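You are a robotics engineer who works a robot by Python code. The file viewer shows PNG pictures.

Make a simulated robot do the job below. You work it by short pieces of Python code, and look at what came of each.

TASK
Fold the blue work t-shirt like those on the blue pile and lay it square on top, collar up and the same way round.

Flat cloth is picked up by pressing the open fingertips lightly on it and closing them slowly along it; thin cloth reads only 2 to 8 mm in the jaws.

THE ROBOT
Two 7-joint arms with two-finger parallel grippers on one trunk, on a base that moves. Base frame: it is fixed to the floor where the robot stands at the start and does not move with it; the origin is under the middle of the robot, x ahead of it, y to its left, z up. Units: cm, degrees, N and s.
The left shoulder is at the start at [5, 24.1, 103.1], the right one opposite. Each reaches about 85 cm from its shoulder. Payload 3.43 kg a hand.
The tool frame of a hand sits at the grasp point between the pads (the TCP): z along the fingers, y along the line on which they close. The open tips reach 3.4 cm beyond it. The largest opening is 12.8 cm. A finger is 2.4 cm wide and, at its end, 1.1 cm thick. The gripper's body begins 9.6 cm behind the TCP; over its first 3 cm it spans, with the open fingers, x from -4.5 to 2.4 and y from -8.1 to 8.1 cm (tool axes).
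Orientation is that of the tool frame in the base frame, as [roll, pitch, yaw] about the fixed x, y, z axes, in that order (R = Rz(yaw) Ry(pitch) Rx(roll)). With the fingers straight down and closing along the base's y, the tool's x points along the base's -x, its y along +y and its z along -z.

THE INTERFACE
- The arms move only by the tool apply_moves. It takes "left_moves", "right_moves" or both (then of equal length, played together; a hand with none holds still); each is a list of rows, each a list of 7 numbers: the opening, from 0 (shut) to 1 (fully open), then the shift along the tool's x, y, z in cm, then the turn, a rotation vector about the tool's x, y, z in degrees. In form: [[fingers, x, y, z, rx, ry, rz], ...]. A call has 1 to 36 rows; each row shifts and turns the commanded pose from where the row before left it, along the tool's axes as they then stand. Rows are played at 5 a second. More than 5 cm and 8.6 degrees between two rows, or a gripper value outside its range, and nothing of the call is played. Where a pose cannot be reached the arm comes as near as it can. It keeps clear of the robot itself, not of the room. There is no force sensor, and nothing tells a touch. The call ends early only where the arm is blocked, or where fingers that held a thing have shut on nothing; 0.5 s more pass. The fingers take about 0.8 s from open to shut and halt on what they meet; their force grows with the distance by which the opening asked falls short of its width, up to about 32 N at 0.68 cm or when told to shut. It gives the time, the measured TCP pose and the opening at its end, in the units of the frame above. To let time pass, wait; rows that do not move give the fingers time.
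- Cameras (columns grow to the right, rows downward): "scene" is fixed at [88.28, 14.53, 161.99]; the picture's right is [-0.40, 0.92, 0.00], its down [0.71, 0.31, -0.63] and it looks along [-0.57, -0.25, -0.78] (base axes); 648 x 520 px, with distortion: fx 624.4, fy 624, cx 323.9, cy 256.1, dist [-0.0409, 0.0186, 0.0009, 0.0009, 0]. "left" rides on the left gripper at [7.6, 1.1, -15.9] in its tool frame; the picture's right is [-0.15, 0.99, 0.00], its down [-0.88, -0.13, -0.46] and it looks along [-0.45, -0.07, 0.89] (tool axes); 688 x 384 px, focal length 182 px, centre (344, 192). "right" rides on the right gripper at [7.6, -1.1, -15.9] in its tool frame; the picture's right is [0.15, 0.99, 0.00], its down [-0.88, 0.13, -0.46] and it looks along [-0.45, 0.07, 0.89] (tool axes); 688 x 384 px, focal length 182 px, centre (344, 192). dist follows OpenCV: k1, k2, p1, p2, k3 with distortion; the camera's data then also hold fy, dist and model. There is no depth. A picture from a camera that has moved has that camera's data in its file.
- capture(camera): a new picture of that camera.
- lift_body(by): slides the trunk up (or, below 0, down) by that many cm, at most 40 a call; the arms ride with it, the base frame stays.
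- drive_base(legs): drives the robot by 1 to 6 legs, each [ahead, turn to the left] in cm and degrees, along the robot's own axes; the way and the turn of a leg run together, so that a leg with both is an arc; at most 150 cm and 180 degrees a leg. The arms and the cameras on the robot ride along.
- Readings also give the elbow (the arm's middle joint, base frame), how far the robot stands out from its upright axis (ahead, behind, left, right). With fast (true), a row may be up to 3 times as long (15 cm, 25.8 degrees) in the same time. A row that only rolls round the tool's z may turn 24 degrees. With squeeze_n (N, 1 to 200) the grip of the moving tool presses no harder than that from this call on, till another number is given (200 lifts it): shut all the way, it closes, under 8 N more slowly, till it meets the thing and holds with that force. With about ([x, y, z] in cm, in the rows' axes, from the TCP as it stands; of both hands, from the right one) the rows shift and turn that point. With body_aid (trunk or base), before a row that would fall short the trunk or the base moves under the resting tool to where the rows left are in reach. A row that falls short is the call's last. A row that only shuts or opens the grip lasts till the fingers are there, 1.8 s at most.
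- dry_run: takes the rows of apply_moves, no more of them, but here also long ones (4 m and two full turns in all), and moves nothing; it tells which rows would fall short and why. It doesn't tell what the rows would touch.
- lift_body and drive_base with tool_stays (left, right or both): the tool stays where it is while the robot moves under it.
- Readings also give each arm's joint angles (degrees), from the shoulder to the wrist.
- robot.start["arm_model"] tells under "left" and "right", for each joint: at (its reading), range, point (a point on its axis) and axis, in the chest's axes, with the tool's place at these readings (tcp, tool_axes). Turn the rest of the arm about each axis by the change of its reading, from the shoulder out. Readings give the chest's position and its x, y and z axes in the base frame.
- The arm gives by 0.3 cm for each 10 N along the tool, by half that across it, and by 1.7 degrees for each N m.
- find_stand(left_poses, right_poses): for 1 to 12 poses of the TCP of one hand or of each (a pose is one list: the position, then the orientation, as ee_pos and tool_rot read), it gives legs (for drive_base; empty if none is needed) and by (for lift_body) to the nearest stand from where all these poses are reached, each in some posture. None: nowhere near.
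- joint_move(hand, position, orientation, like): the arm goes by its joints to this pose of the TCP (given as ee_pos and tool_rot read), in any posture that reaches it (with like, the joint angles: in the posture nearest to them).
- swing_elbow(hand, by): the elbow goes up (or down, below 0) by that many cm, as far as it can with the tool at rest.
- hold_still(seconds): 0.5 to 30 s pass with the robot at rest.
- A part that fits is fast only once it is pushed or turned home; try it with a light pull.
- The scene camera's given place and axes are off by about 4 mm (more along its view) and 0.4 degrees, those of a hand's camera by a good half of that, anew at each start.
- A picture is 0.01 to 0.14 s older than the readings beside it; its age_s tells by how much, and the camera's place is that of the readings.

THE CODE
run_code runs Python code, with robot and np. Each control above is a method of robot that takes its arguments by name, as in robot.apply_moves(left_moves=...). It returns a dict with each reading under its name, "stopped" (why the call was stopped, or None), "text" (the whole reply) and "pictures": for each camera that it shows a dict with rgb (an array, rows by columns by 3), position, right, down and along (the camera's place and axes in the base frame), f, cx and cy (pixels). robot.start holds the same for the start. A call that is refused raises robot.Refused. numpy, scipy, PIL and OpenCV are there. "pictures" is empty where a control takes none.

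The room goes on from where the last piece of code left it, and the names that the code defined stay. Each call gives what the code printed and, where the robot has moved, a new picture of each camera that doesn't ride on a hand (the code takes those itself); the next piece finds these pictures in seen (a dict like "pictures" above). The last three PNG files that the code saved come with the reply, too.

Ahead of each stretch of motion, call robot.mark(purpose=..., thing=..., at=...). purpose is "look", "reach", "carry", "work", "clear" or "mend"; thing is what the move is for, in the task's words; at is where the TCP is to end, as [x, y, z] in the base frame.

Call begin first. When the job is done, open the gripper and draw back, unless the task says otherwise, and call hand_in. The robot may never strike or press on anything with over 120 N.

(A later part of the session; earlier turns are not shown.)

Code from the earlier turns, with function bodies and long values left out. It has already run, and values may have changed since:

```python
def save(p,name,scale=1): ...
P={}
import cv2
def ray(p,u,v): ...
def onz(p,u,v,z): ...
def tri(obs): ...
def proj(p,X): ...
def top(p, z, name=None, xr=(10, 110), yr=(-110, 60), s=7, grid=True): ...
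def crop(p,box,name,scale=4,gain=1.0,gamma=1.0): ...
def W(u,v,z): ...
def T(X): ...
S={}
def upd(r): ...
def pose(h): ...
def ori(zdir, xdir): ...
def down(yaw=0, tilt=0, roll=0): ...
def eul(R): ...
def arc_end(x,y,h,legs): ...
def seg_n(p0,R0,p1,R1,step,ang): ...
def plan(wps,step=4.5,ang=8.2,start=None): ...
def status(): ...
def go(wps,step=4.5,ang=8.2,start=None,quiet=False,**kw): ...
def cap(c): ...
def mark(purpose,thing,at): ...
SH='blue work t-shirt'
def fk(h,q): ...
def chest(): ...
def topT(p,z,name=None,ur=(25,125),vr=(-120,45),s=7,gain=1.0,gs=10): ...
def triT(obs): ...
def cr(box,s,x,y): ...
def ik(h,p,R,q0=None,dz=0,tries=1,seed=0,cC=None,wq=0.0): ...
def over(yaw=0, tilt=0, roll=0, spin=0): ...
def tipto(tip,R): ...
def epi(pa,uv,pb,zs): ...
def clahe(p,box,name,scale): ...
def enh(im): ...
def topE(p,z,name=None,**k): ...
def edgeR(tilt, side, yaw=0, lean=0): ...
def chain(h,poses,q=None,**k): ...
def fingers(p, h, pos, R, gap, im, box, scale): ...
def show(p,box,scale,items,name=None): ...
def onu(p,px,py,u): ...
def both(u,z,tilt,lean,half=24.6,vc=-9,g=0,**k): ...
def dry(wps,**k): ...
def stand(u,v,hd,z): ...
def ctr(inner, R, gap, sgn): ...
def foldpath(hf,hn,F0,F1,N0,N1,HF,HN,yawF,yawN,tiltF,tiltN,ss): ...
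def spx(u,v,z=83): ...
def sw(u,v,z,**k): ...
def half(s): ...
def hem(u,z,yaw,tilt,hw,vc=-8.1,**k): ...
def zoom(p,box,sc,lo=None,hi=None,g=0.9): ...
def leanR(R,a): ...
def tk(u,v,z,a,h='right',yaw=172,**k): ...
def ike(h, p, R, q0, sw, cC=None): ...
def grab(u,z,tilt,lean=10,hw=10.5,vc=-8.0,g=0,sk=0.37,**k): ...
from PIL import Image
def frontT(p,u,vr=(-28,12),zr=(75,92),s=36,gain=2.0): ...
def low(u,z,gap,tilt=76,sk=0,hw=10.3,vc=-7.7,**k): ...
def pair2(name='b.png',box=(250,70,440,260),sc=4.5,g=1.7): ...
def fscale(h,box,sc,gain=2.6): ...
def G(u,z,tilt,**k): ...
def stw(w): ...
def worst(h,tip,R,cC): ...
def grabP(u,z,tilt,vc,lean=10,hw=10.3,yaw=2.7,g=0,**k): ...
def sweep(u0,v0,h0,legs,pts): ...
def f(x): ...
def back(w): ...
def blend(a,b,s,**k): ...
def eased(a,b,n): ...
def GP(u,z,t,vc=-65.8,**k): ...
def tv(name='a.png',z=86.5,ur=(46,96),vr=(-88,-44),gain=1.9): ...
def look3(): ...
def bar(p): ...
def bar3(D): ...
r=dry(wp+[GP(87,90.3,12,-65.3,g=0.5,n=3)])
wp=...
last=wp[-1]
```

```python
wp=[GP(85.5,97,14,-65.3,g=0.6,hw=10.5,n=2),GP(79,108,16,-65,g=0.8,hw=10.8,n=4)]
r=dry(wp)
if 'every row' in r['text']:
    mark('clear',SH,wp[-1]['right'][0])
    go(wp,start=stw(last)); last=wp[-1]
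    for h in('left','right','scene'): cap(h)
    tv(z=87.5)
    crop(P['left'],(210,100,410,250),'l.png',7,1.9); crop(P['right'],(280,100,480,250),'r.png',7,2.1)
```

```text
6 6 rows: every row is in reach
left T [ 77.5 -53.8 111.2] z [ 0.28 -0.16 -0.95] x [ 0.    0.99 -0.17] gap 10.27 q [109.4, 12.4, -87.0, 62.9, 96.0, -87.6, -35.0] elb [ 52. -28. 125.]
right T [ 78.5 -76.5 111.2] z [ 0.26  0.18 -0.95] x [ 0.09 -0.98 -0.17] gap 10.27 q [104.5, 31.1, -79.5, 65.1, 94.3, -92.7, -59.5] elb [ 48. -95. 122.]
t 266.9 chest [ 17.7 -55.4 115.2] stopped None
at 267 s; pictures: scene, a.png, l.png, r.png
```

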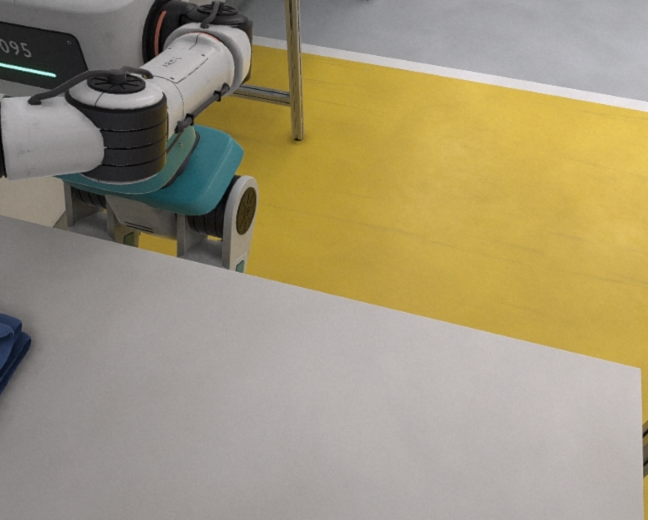

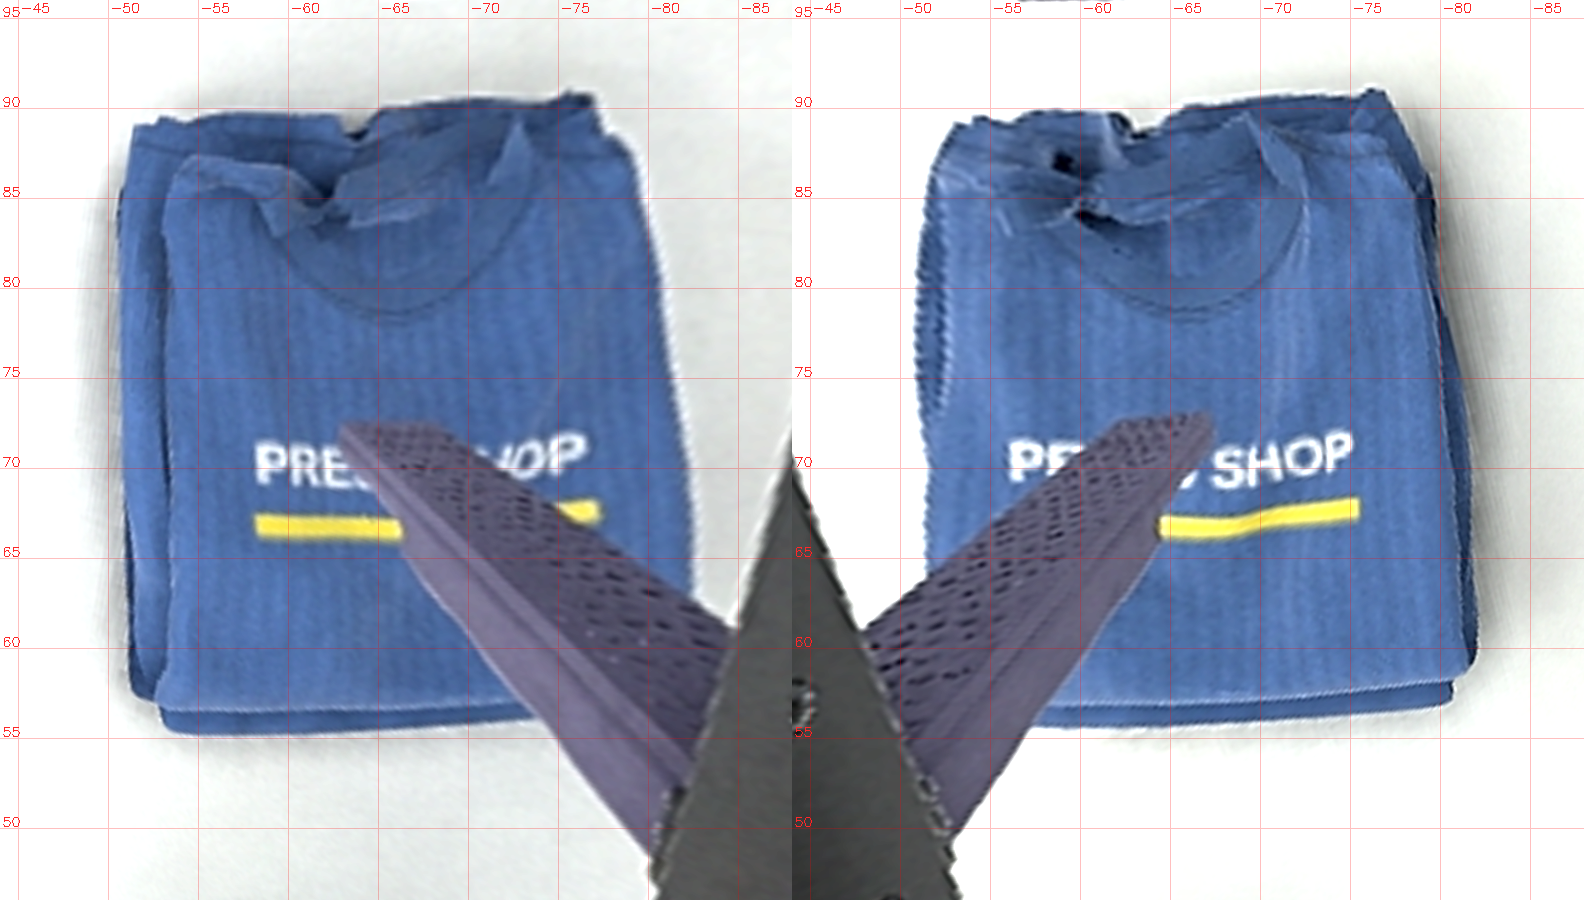

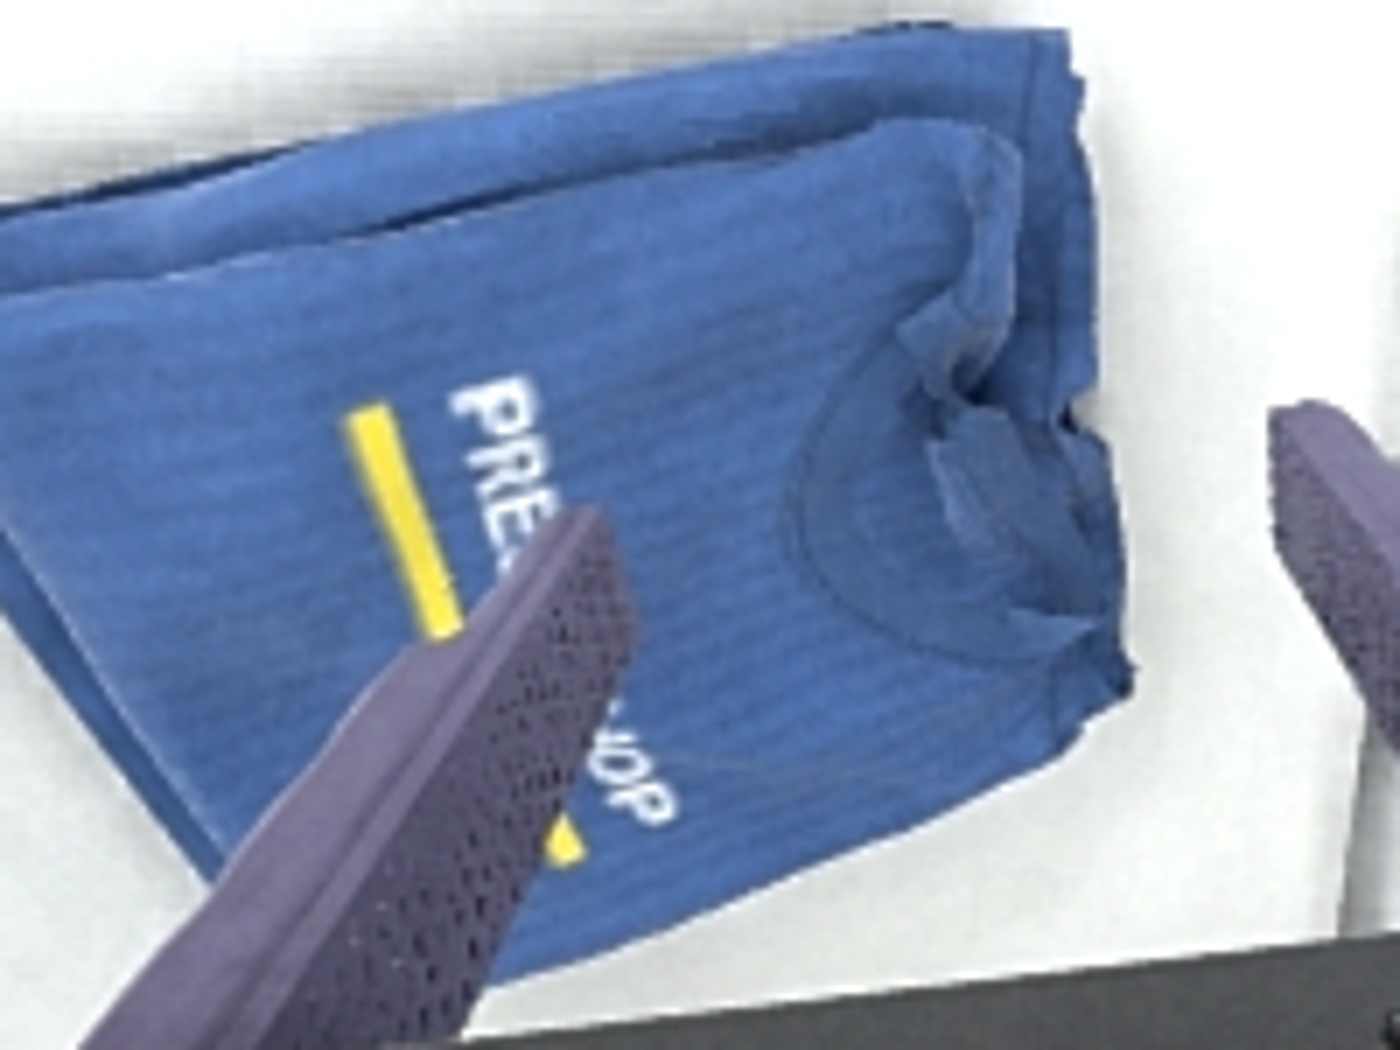

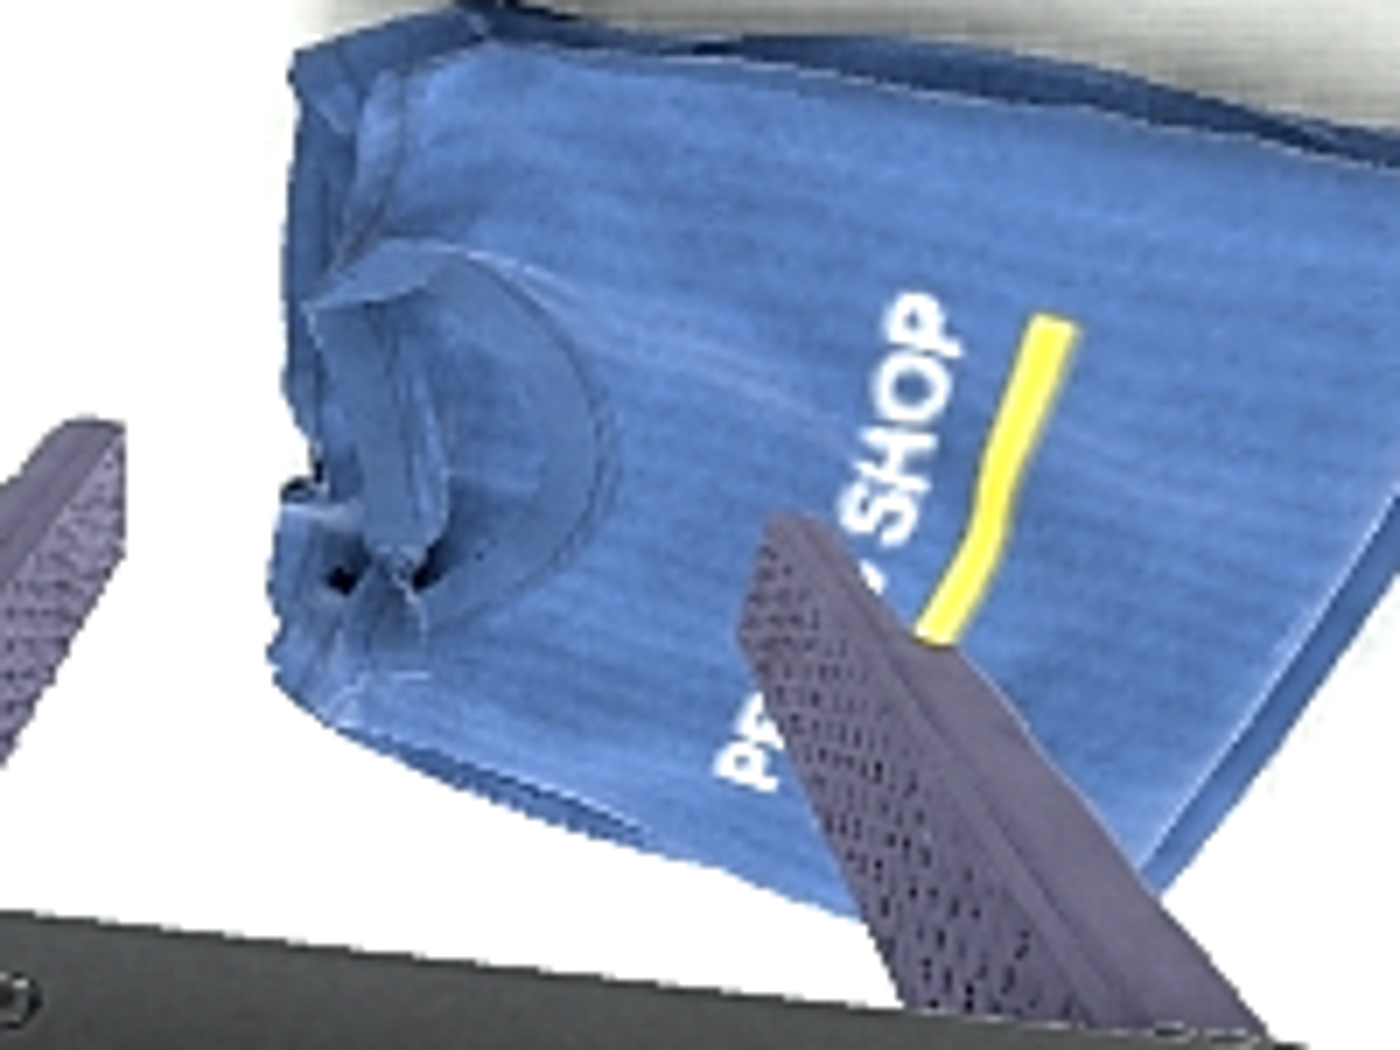

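```python
for h in('left','right'):
    fr=[cap(h)['rgb'].astype(float) for i in range(4)]
    P[h]=dict(P[h]); P[h]['rgb']=np.mean(fr,0).astype(np.uint8)
Pr={h:P[h] for h in P}
def LR(l,r): return triT([(P['left'],210+(l[0]+.5)/7-.5,100+(l[1]+.5)/7-.5),(P['right'],280+(r[0]+.5)/7-.5,100+(r[1]+.5)/7-.5)])
for nm,l,r in [('Lcollar',(900,328),(425,675)),('Rcollar',(1100,625),(305,305)),('band',(930,440),(405,560)),('bandR',(1010,612),(405,292)),('neck front',(785,500),(618,470)),('bar R',(572,860),(1057,320)),('P',(470,392),(757,782)),('hemR',(1135,668),(296,50)),('hemL',(1070,30),(276,685)),('notch',(1072,402),(322,478))]:
    print(nm,LR(l,r))
print('fold corner',triT([(P['scene'],13,331),(P['left'],*proj(P['left'],W(57.3,-52.7,87.5)))]))
Image.fromarray(np.hstack([topT(P[h],89,None,ur=(74,94),vr=(-82,-50),s=27,gain=2.3,gs=2) for h in('left','right')])).save('a.png')
Image.fromarray(np.hstack([topT(P[h],87,None,ur=(50,68),vr=(-84,-49),s=24,gain=2.3,gs=2) for h in('left','right')])).save('b.png')
crop(P['scene'],(0,300,50,400),'c.png',10,2.4)
```

```text
Lcollar (array([ 82.5, -58.2,  90.1]), [0.1, 0.1])
Rcollar (array([ 88.4, -70.7,  90.5]), [0.16, 0.16])
band (array([ 83.6, -62.4,  89.6]), [0.59, 0.59])
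bandR (array([ 86. , -70.9,  87.9]), [0.27, 0.27])
neck front (array([ 78.5, -65.6,  85.1]), [0.11, 0.11])
bar R (array([ 68. , -75.9,  88.9]), [0.05, 0.05])
P (array([ 70.1, -57.7,  89.2]), [0.11, 0.11])
hemR (array([ 91.4, -76.6,  86.2]), [0.04, 0.04])
hemL (array([ 89.6, -51.7,  86.2]), [0.1, 0.1])
notch (array([ 88.4, -63.1,  87.7]), [0.2, 0.2])
fold corner (array([ 56.6, -53. ,  86.3]), [0.14, 0.14])
at 267 s; pictures: a.png, b.png, c.png
```

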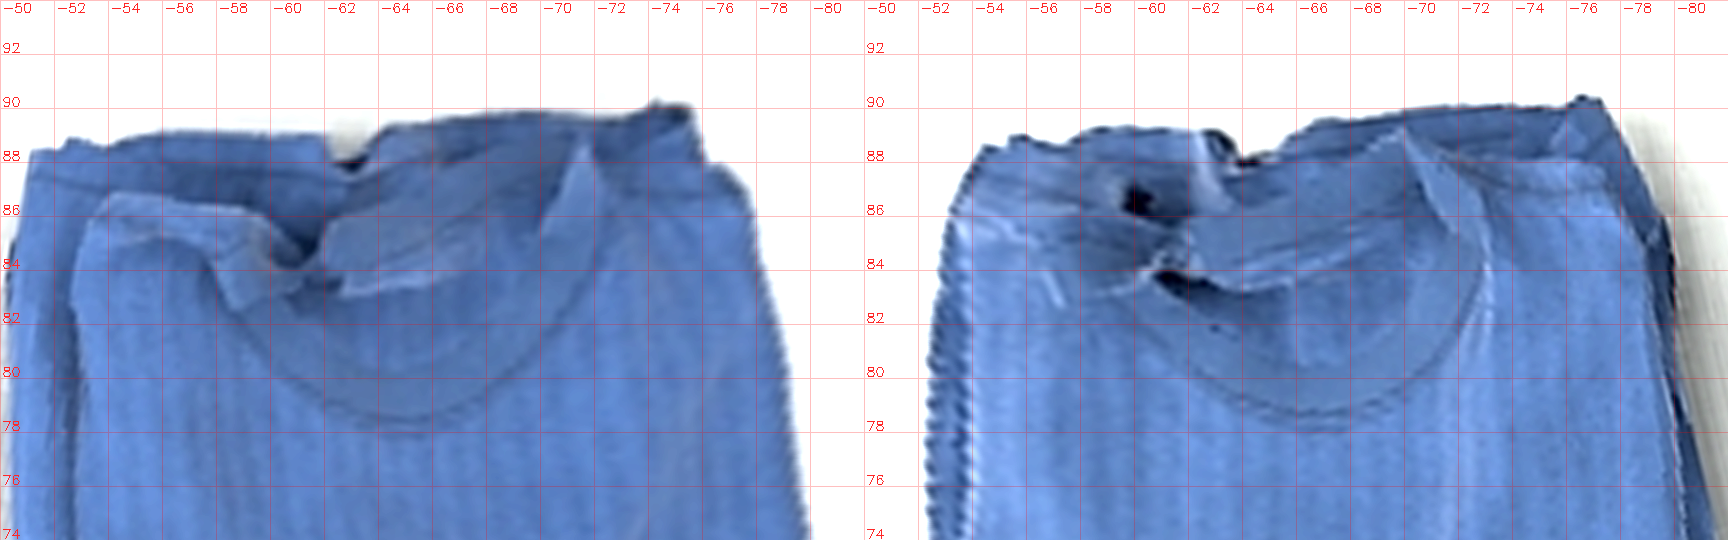

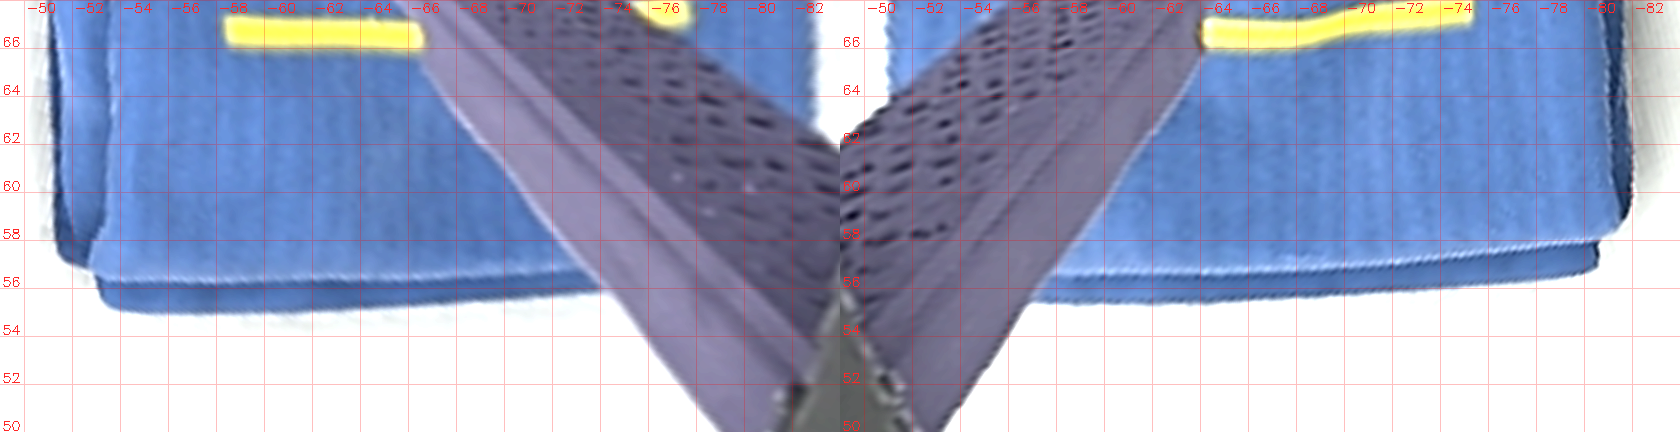

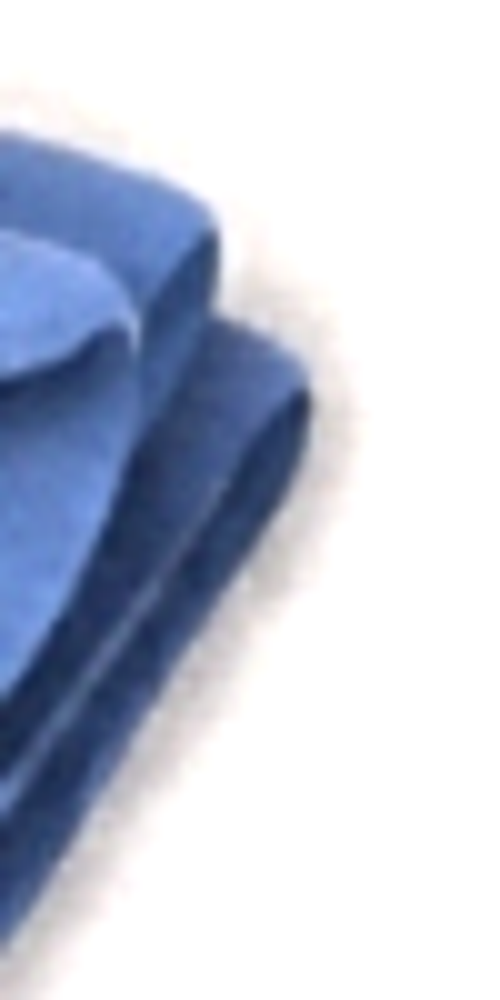

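```python
def GN(u,z,t=15,**k):
    k.setdefault('hw',8.7); k.setdefault('lean',5); k.setdefault('yaw',4.0); vc=k.pop('vc',-66.8)
    return grabP(u,z,t,vc,**k)
pre=GN(57.4,91,g=5/12.7)
wp=[blend(last,GN(59,97,g=5/12.7),1,step=4),dict(pre,n=3)]
r=dry(wp+[GN(57.4,86.7,g=5/12.7),GN(55,86.7,g=0)])
cC=chest()
for w in(pre,GN(55,86.7)):
    p,R,_=w['right']; print(worst('right',p+3.4*R.apply([0,0,1]),R,cC))
if 'every row' in r['text']:
    mark('mend',SH,pre['right'][0])
    go(wp,start=stw(last)); last=pre; print(S['stands out'])
    for h in('left','right','scene'): cap(h)
    Image.fromarray(np.hstack([topT(P[h],87,None,ur=(48,72),vr=(-85,-49),s=24,gain=2.2,gs=2) for h in('left','right')])).save('a.png')
    pair2('b.png',box=(200,20,480,260),sc=3.1,g=1.9)
    print(T(P['left']['position']),T(P['right']['position']))
```

```text
11 11 rows: every row is in reach
(np.float64(29.4), np.float64(-105.7))
(np.float64(27.0), np.float64(-106.3))
left T [ 55.8 -58.   94.3] z [ 0.26 -0.07 -0.96] x [-0.05  0.99 -0.09] gap 5.07 q [102.6, 13.8, -97.7, 114.8, 83.2, -80.0, 17.5] elb [ 53. -27. 121.]
right T [ 57.1 -75.9  94.3] z [ 0.25  0.11 -0.96] x [ 0.09 -0.99 -0.09] gap 5.07 q [91.7, 59.1, -87.7, 130.1, 81.6, -81.4, -24.9] elb [  39. -106.  116.]
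t 269.7 chest [ 17.6 -55.3 115.1] stopped None
[45.0, 28.0, 35.0, 56.0]
[ 52.36082451 -49.23495259 109.26      ] [ 54.89442997 -84.95625497 109.3       ]
at 270 s; pictures: scene, a.png, b.png
```

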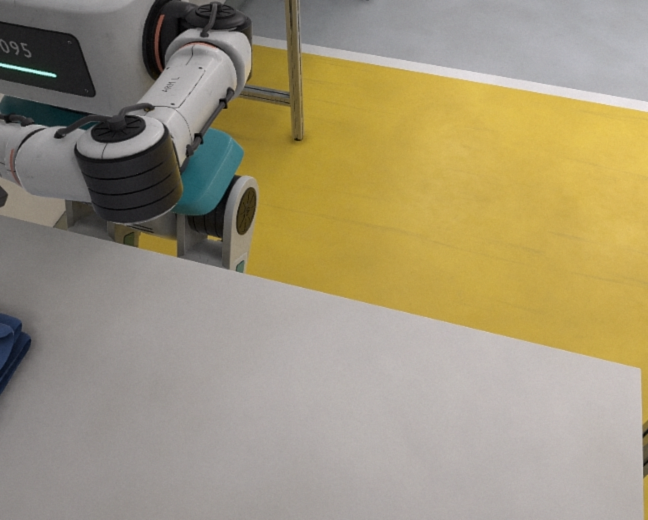

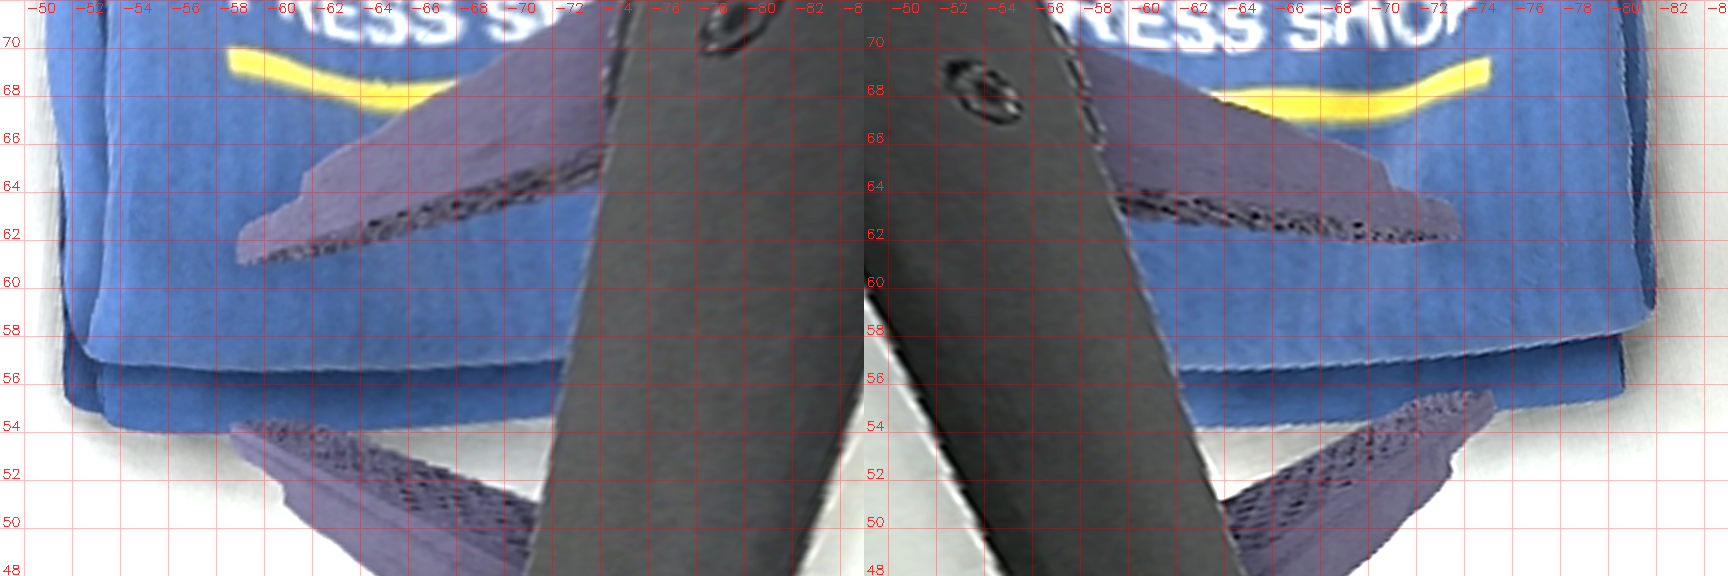

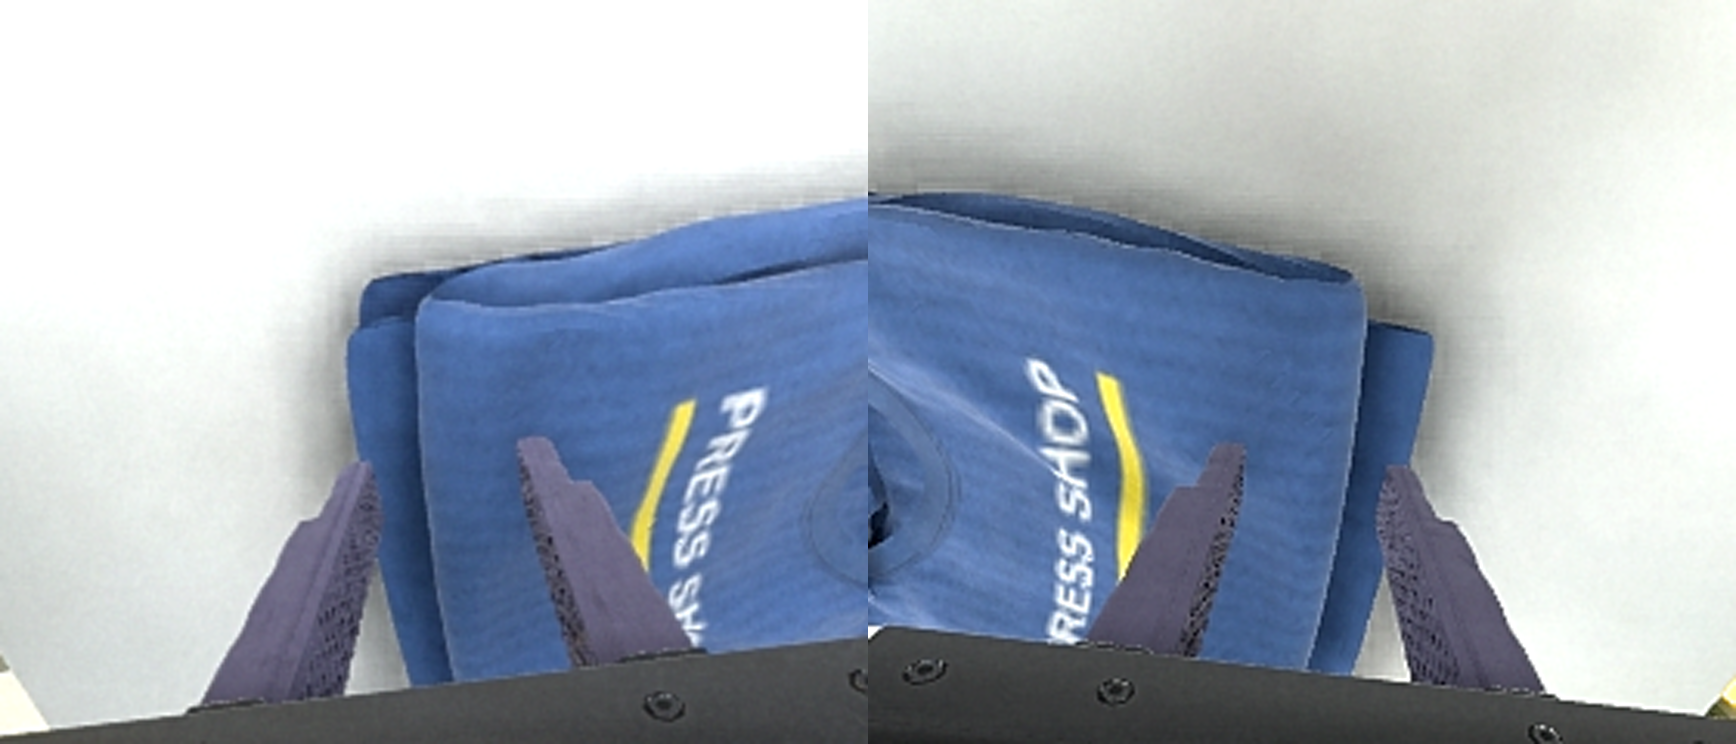

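```python
print('pile corner',triT([(P['scene'],21.5,323),(P['left'],314.8,126.5)]))
Ps={h:P[h] for h in P}
def NP(uf,zn,gap,g=None,**k):   # far pad corner at uf, near pad corner at height zn
    t=np.radians(15); return GN(uf-gap/2*np.cos(t),zn+gap/2*np.sin(t),yaw=3.6,g=gap/12.7 if g is None else g,**k)
wp=[NP(60.2,87.5,4.4,n=2),NP(60.2,86.0,4.4,n=2),NP(60.15,85.95,3.0,n=3),NP(60.1,85.95,1.8,n=3),NP(60.1,86.0,1.3,g=0,n=5)]
mark('mend',SH,wp[-1]['right'][0])
r=go(wp,start=stw(last),squeeze_n=8); last=wp[-1]
if not r['stopped'] and min(S['left_finger_gap'],S['right_finger_gap'])>0.4:
    wp=[NP(59.4,86.45,1.3,g=0,n=2),NP(56.7,86.45,1.3,g=0,n=5)]
    mark('mend',SH,wp[-1]['right'][0])
    go(wp,start=stw(last)); last=wp[-1]
for h in('left','right','scene'): cap(h)
tv(z=86.5)
pair2('b.png',box=(270,60,560,260),sc=3,g=1.9) if False else None
Image.fromarray(np.hstack([cv2.resize(np.clip(P[h]['rgb'][20:260,b0:b0+330]*1.9,0,255).astype(np.uint8),None,fx=2.7,fy=2.7,interpolation=cv2.INTER_CUBIC) for h,b0 in(('left',270),('right',88))])).save('b.png')
crop(P['scene'],(0,260,80,400),'c.png',6,2.2)
```

```text
pile corner (array([ 54.7, -53.5,  85.4]), [0.26, 0.26])
left T [ 57.9 -58.1  89.8] z [ 0.27 -0.07 -0.96] x [-0.04  1.   -0.09] gap 1.56 q [97.5, 13.4, -102.1, 111.0, 76.8, -76.3, 14.8] elb [ 54. -27. 119.]
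right T [ 59.2 -75.7  89.9] z [ 0.26  0.1  -0.96] x [ 0.09 -0.99 -0.08] gap 1.43 q [87.1, 57.0, -92.1, 125.8, 74.3, -75.8, -25.6] elb [  40. -105.  114.]
t 274.4 chest [ 17.5 -55.3 115.1] stopped None
left T [ 54.7 -58.   90.1] z [ 0.27 -0.07 -0.96] x [-0.04  1.   -0.09] gap 1.02 q [98.9, 12.6, -102.3, 116.9, 76.6, -77.3, 21.4] elb [ 54. -28. 119.]
right T [ 55.9 -75.7  90.1] z [ 0.26  0.1  -0.96] x [ 0.08 -0.99 -0.08] gap 1.02 q [86.9, 59.7, -91.9, 132.9, 73.3, -77.7, -21.0] elb [  38. -106.  114.]
t 276.3 chest [ 17.6 -55.3 115.1] stopped None
at 277 s; pictures: scene, a.png, b.png, c.png
```

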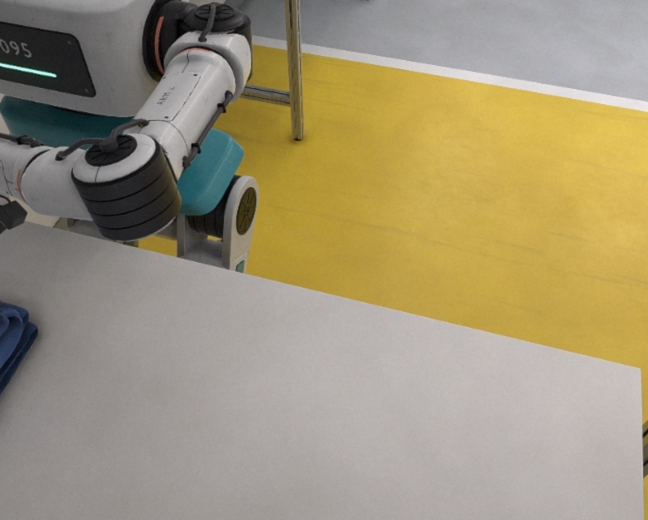

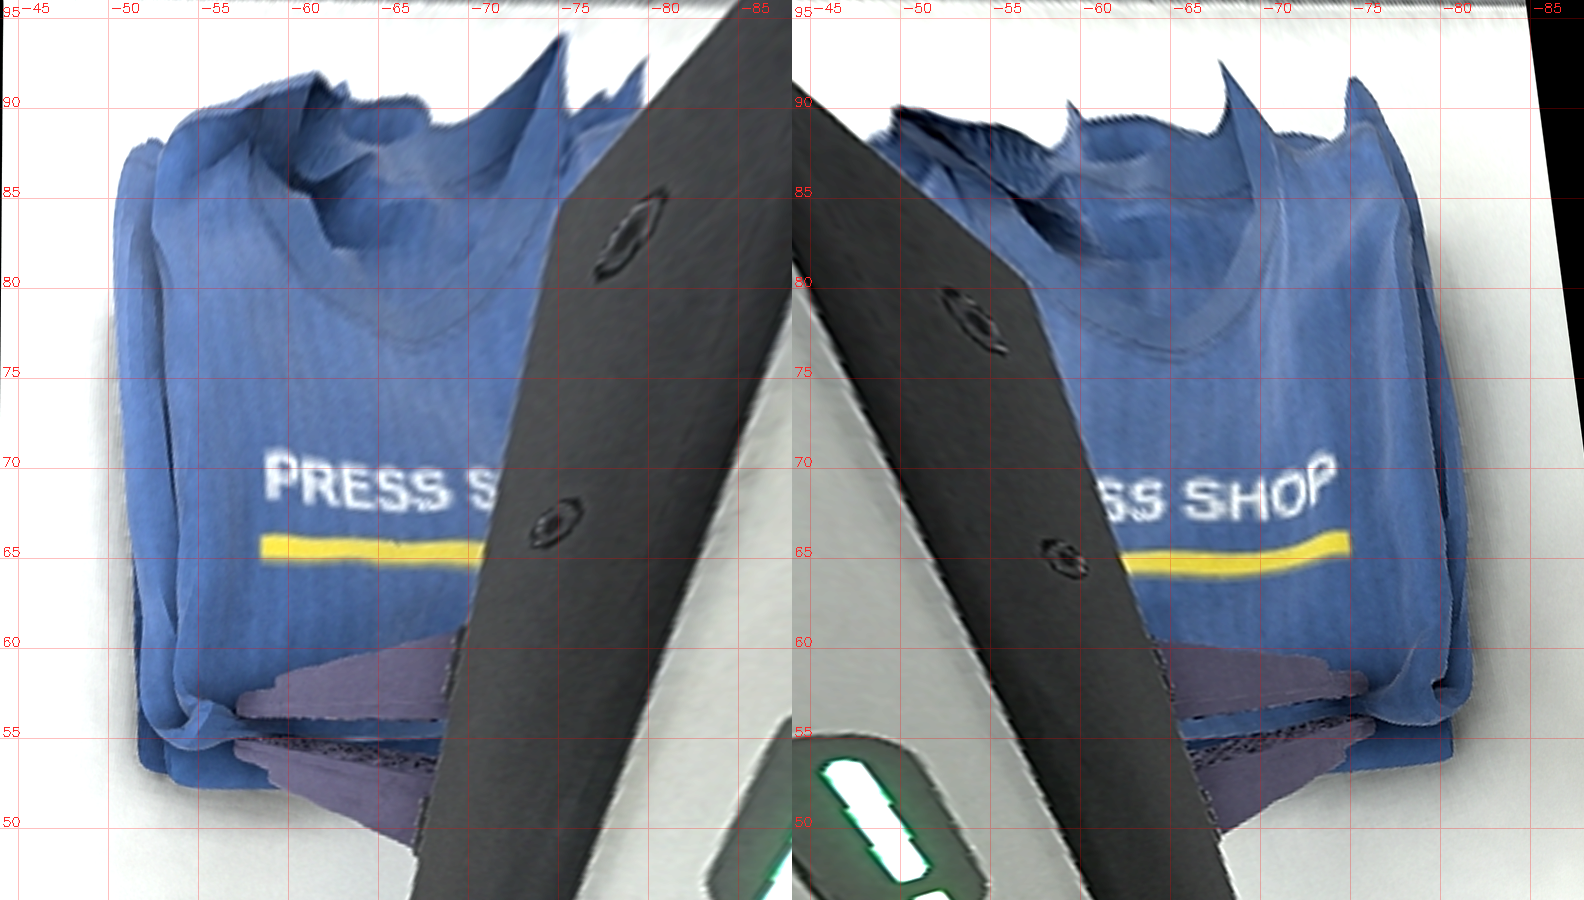

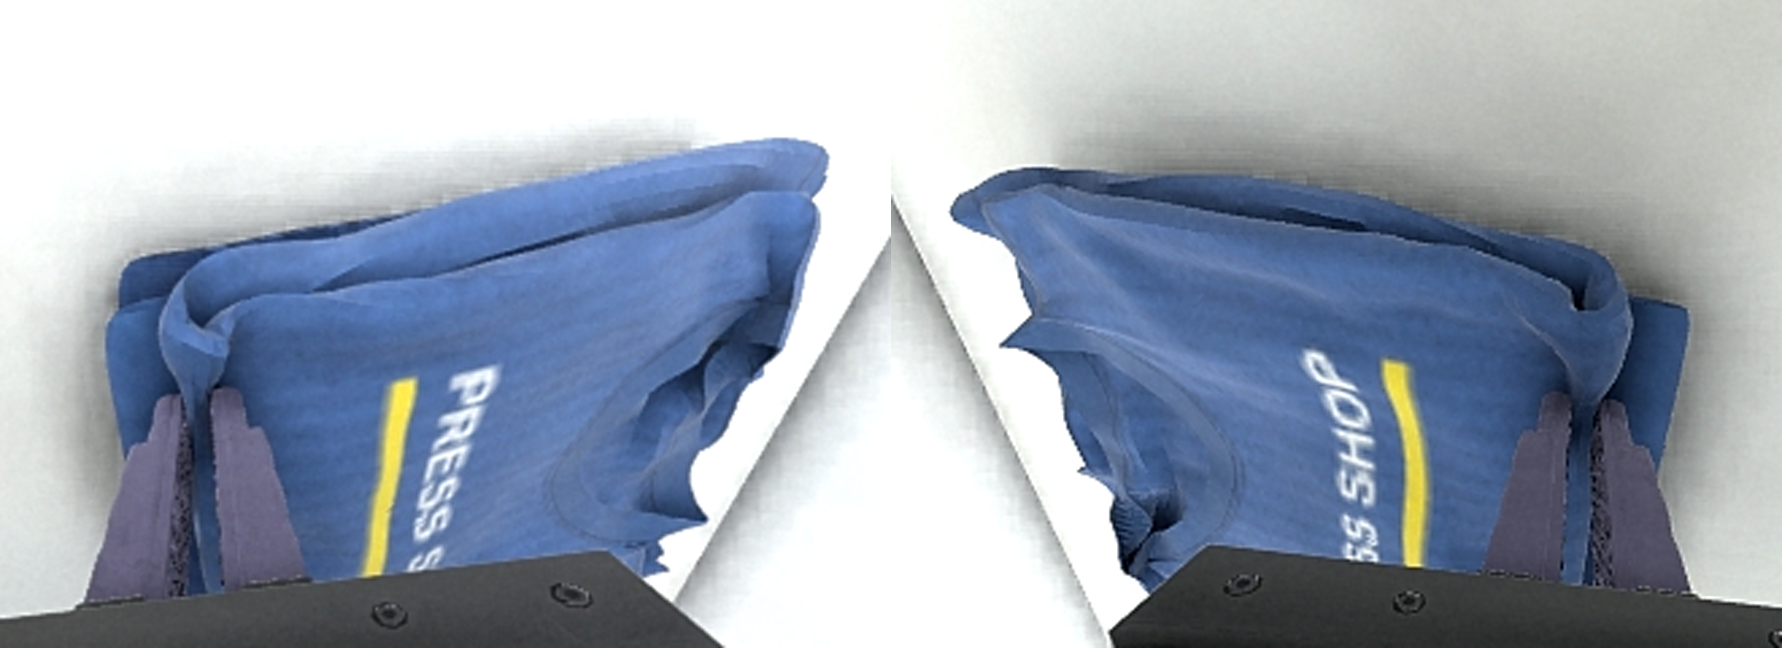

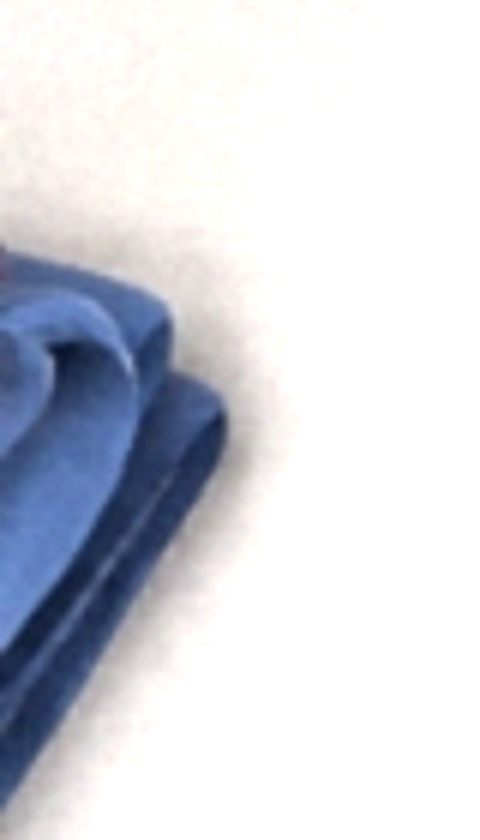

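```python
Pt={h:P[h] for h in P}
def big(D,h,box,sc,g=2.0): return cv2.resize(np.clip(D[h]['rgb'][box[1]:box[3],box[0]:box[2]]*g,0,255).astype(np.uint8),None,fx=sc,fy=sc,interpolation=cv2.INTER_CUBIC)
Image.fromarray(np.vstack([np.hstack([big(D,'left',(450,50,600,250),4),big(D,'right',(88,50,238,250),4)]) for D in(Ps,Pt)])).save('a.png')
Image.fromarray(np.hstack([topT(D['left'],86.3,None,ur=(48,96),vr=(-62,-46),s=18,gain=2,gs=2) for D in(Ps,Pt)]+[topT(D['right'],86.3,None,ur=(48,96),vr=(-86,-70),s=18,gain=2,gs=2) for D in(Ps,Pt)])).save('b.png')
print(T(Pt['left']['position']),T(Pt['right']['position']),S['left_ee_pos'],last['left'][0],S['right_ee_pos'],last['right'][0])
```

```text
[ 51.25113145 -49.16024435 105.01      ] [ 53.49034423 -84.74214461 105.12      ] [61.76, -50.39, 90.06] [ 61.68426877 -50.29344829  89.88988301] [65.24, -67.83, 90.13] [ 65.13592377 -67.95192663  89.88988301]
at 277 s; pictures: a.png, b.png
```

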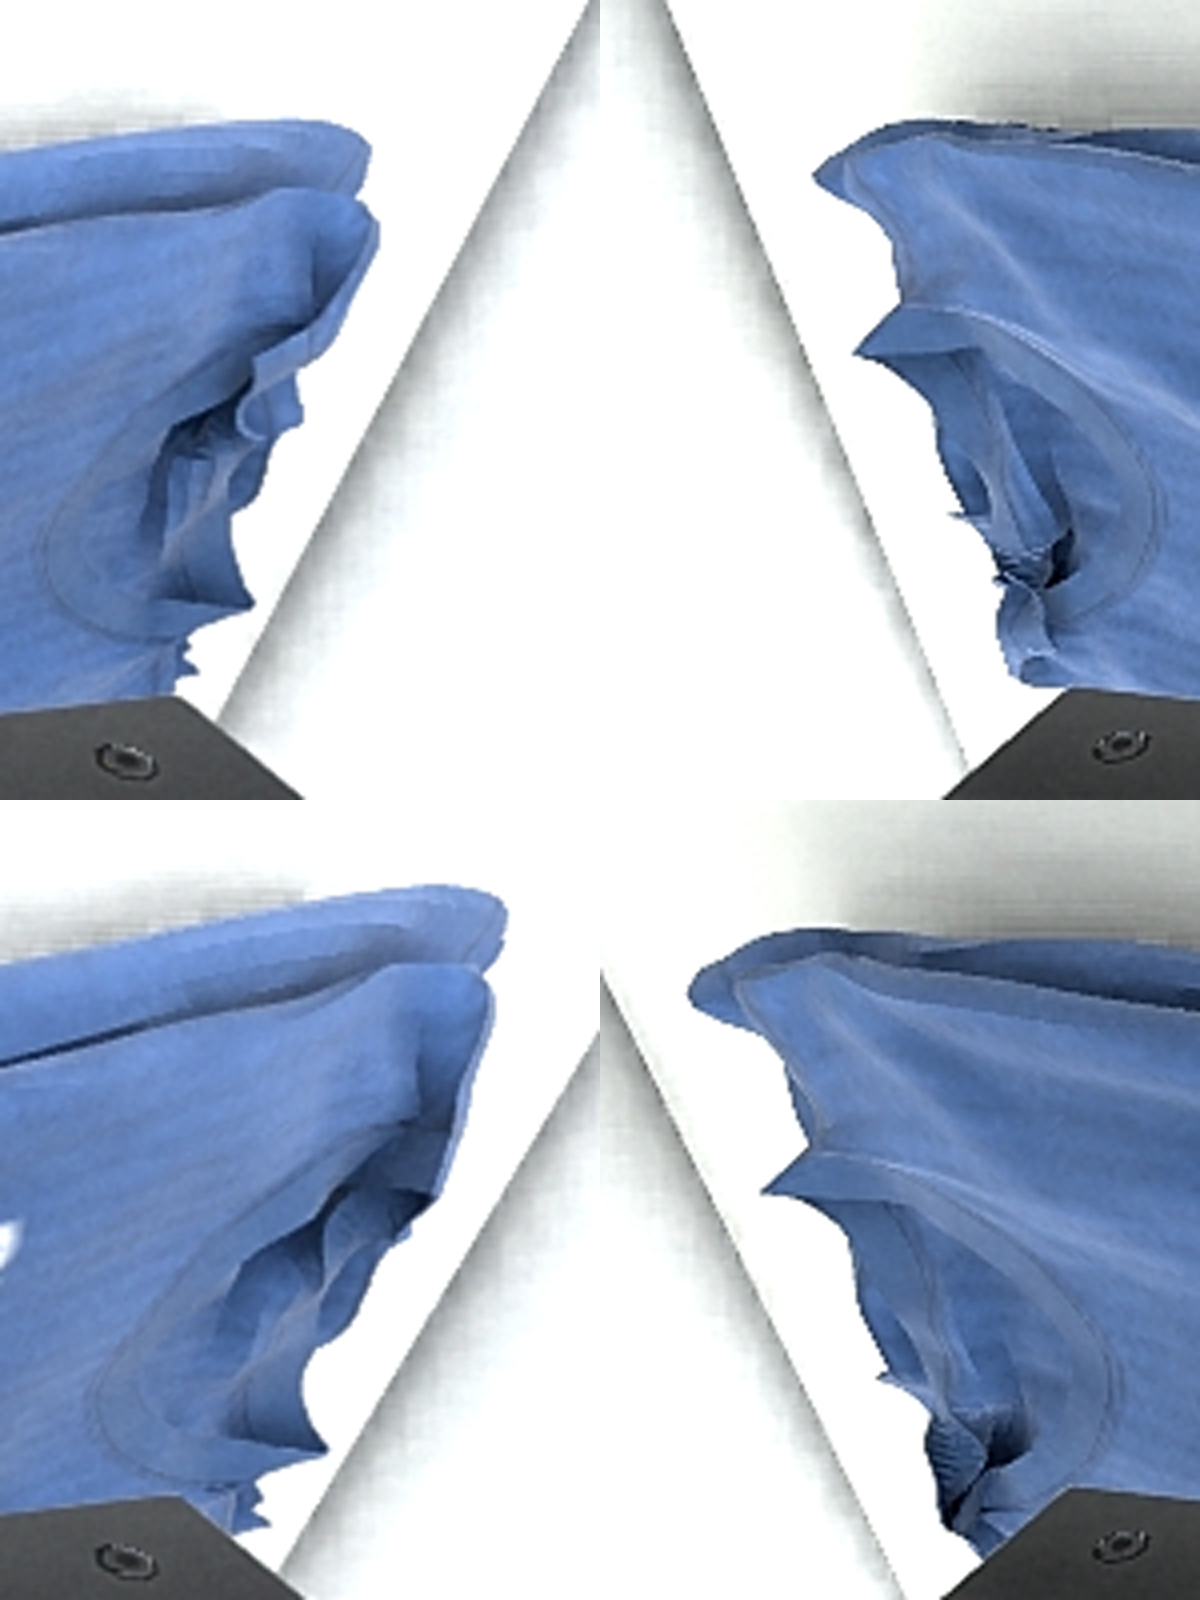

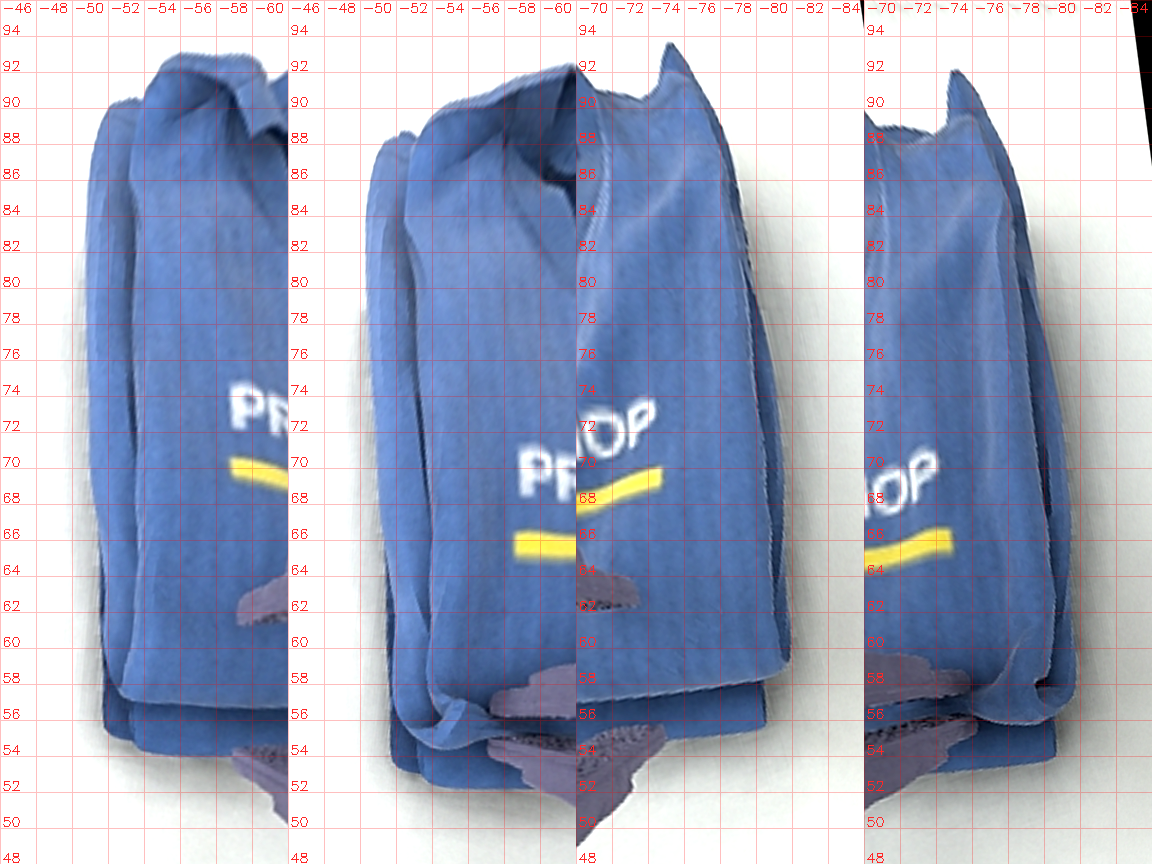

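```python
wp=[NP(56.7,87.6,1.3,g=0,n=2),NP(54.9,87.6,1.3,g=0,n=4)]
mark('mend',SH,wp[-1]['right'][0])
go(wp,start=stw(last)); last=wp[-1]
wp=[NP(54.9,87.6,1.3,g=2.0/12.7,n=2),NP(54.7,87.3,5,n=3),NP(54.2,90.5,5,n=3)]
mark('clear',SH,wp[-1]['right'][0])
r=dry(wp)
if 'every row' in r['text']:
    go(wp,start=stw(last),squeeze_n=200); last=wp[-1]; print(S['stands out'])
for h in('left','right','scene'): cap(h)
tv(z=86.5)
def wide(name='b.png'):
    Image.fromarray(np.hstack([big(P,'left',(270,20,600,260),2.7,1.9),big(P,'right',(88,20,418,260),2.7,1.9)])).save(name)
wide()
crop(P['scene'],(0,260,80,400),'c.png',6,2.2)
```

```text
left T [ 52.8 -58.   91.1] z [ 0.27 -0.07 -0.96] x [-0.04  1.   -0.09] gap 0.68 q [99.9, 12.0, -100.7, 119.9, 78.0, -79.0, 24.4] elb [ 54. -28. 120.]
right T [ 53.9 -75.8  91.1] z [ 0.25  0.1  -0.96] x [ 0.08 -0.99 -0.08] gap 0.68 q [87.8, 61.4, -90.6, 136.9, 74.8, -79.5, -19.0] elb [  38. -106.  114.]
t 278.3 chest [ 17.6 -55.3 115.1] stopped None
8 8 rows: every row is in reach
left T [ 50.3 -58.   94.5] z [ 0.27 -0.07 -0.96] x [-0.04  1.   -0.09] gap 5.07 q [103.3, 11.4, -96.0, 123.4, 83.3, -82.4, 27.7] elb [ 53. -28. 122.]
right T [ 51.5 -75.8  94.5] z [ 0.25  0.1  -0.96] x [ 0.08 -0.99 -0.08] gap 5.1 q [93.3, 63.2, -88.2, 141.8, 81.8, -82.9, -16.7] elb [  37. -107.  116.]
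t 280.8 chest [ 17.6 -55.3 115.1] stopped None
[41.0, 28.0, 34.0, 57.0]
at 281 s; pictures: scene, a.png, b.png, c.png
```

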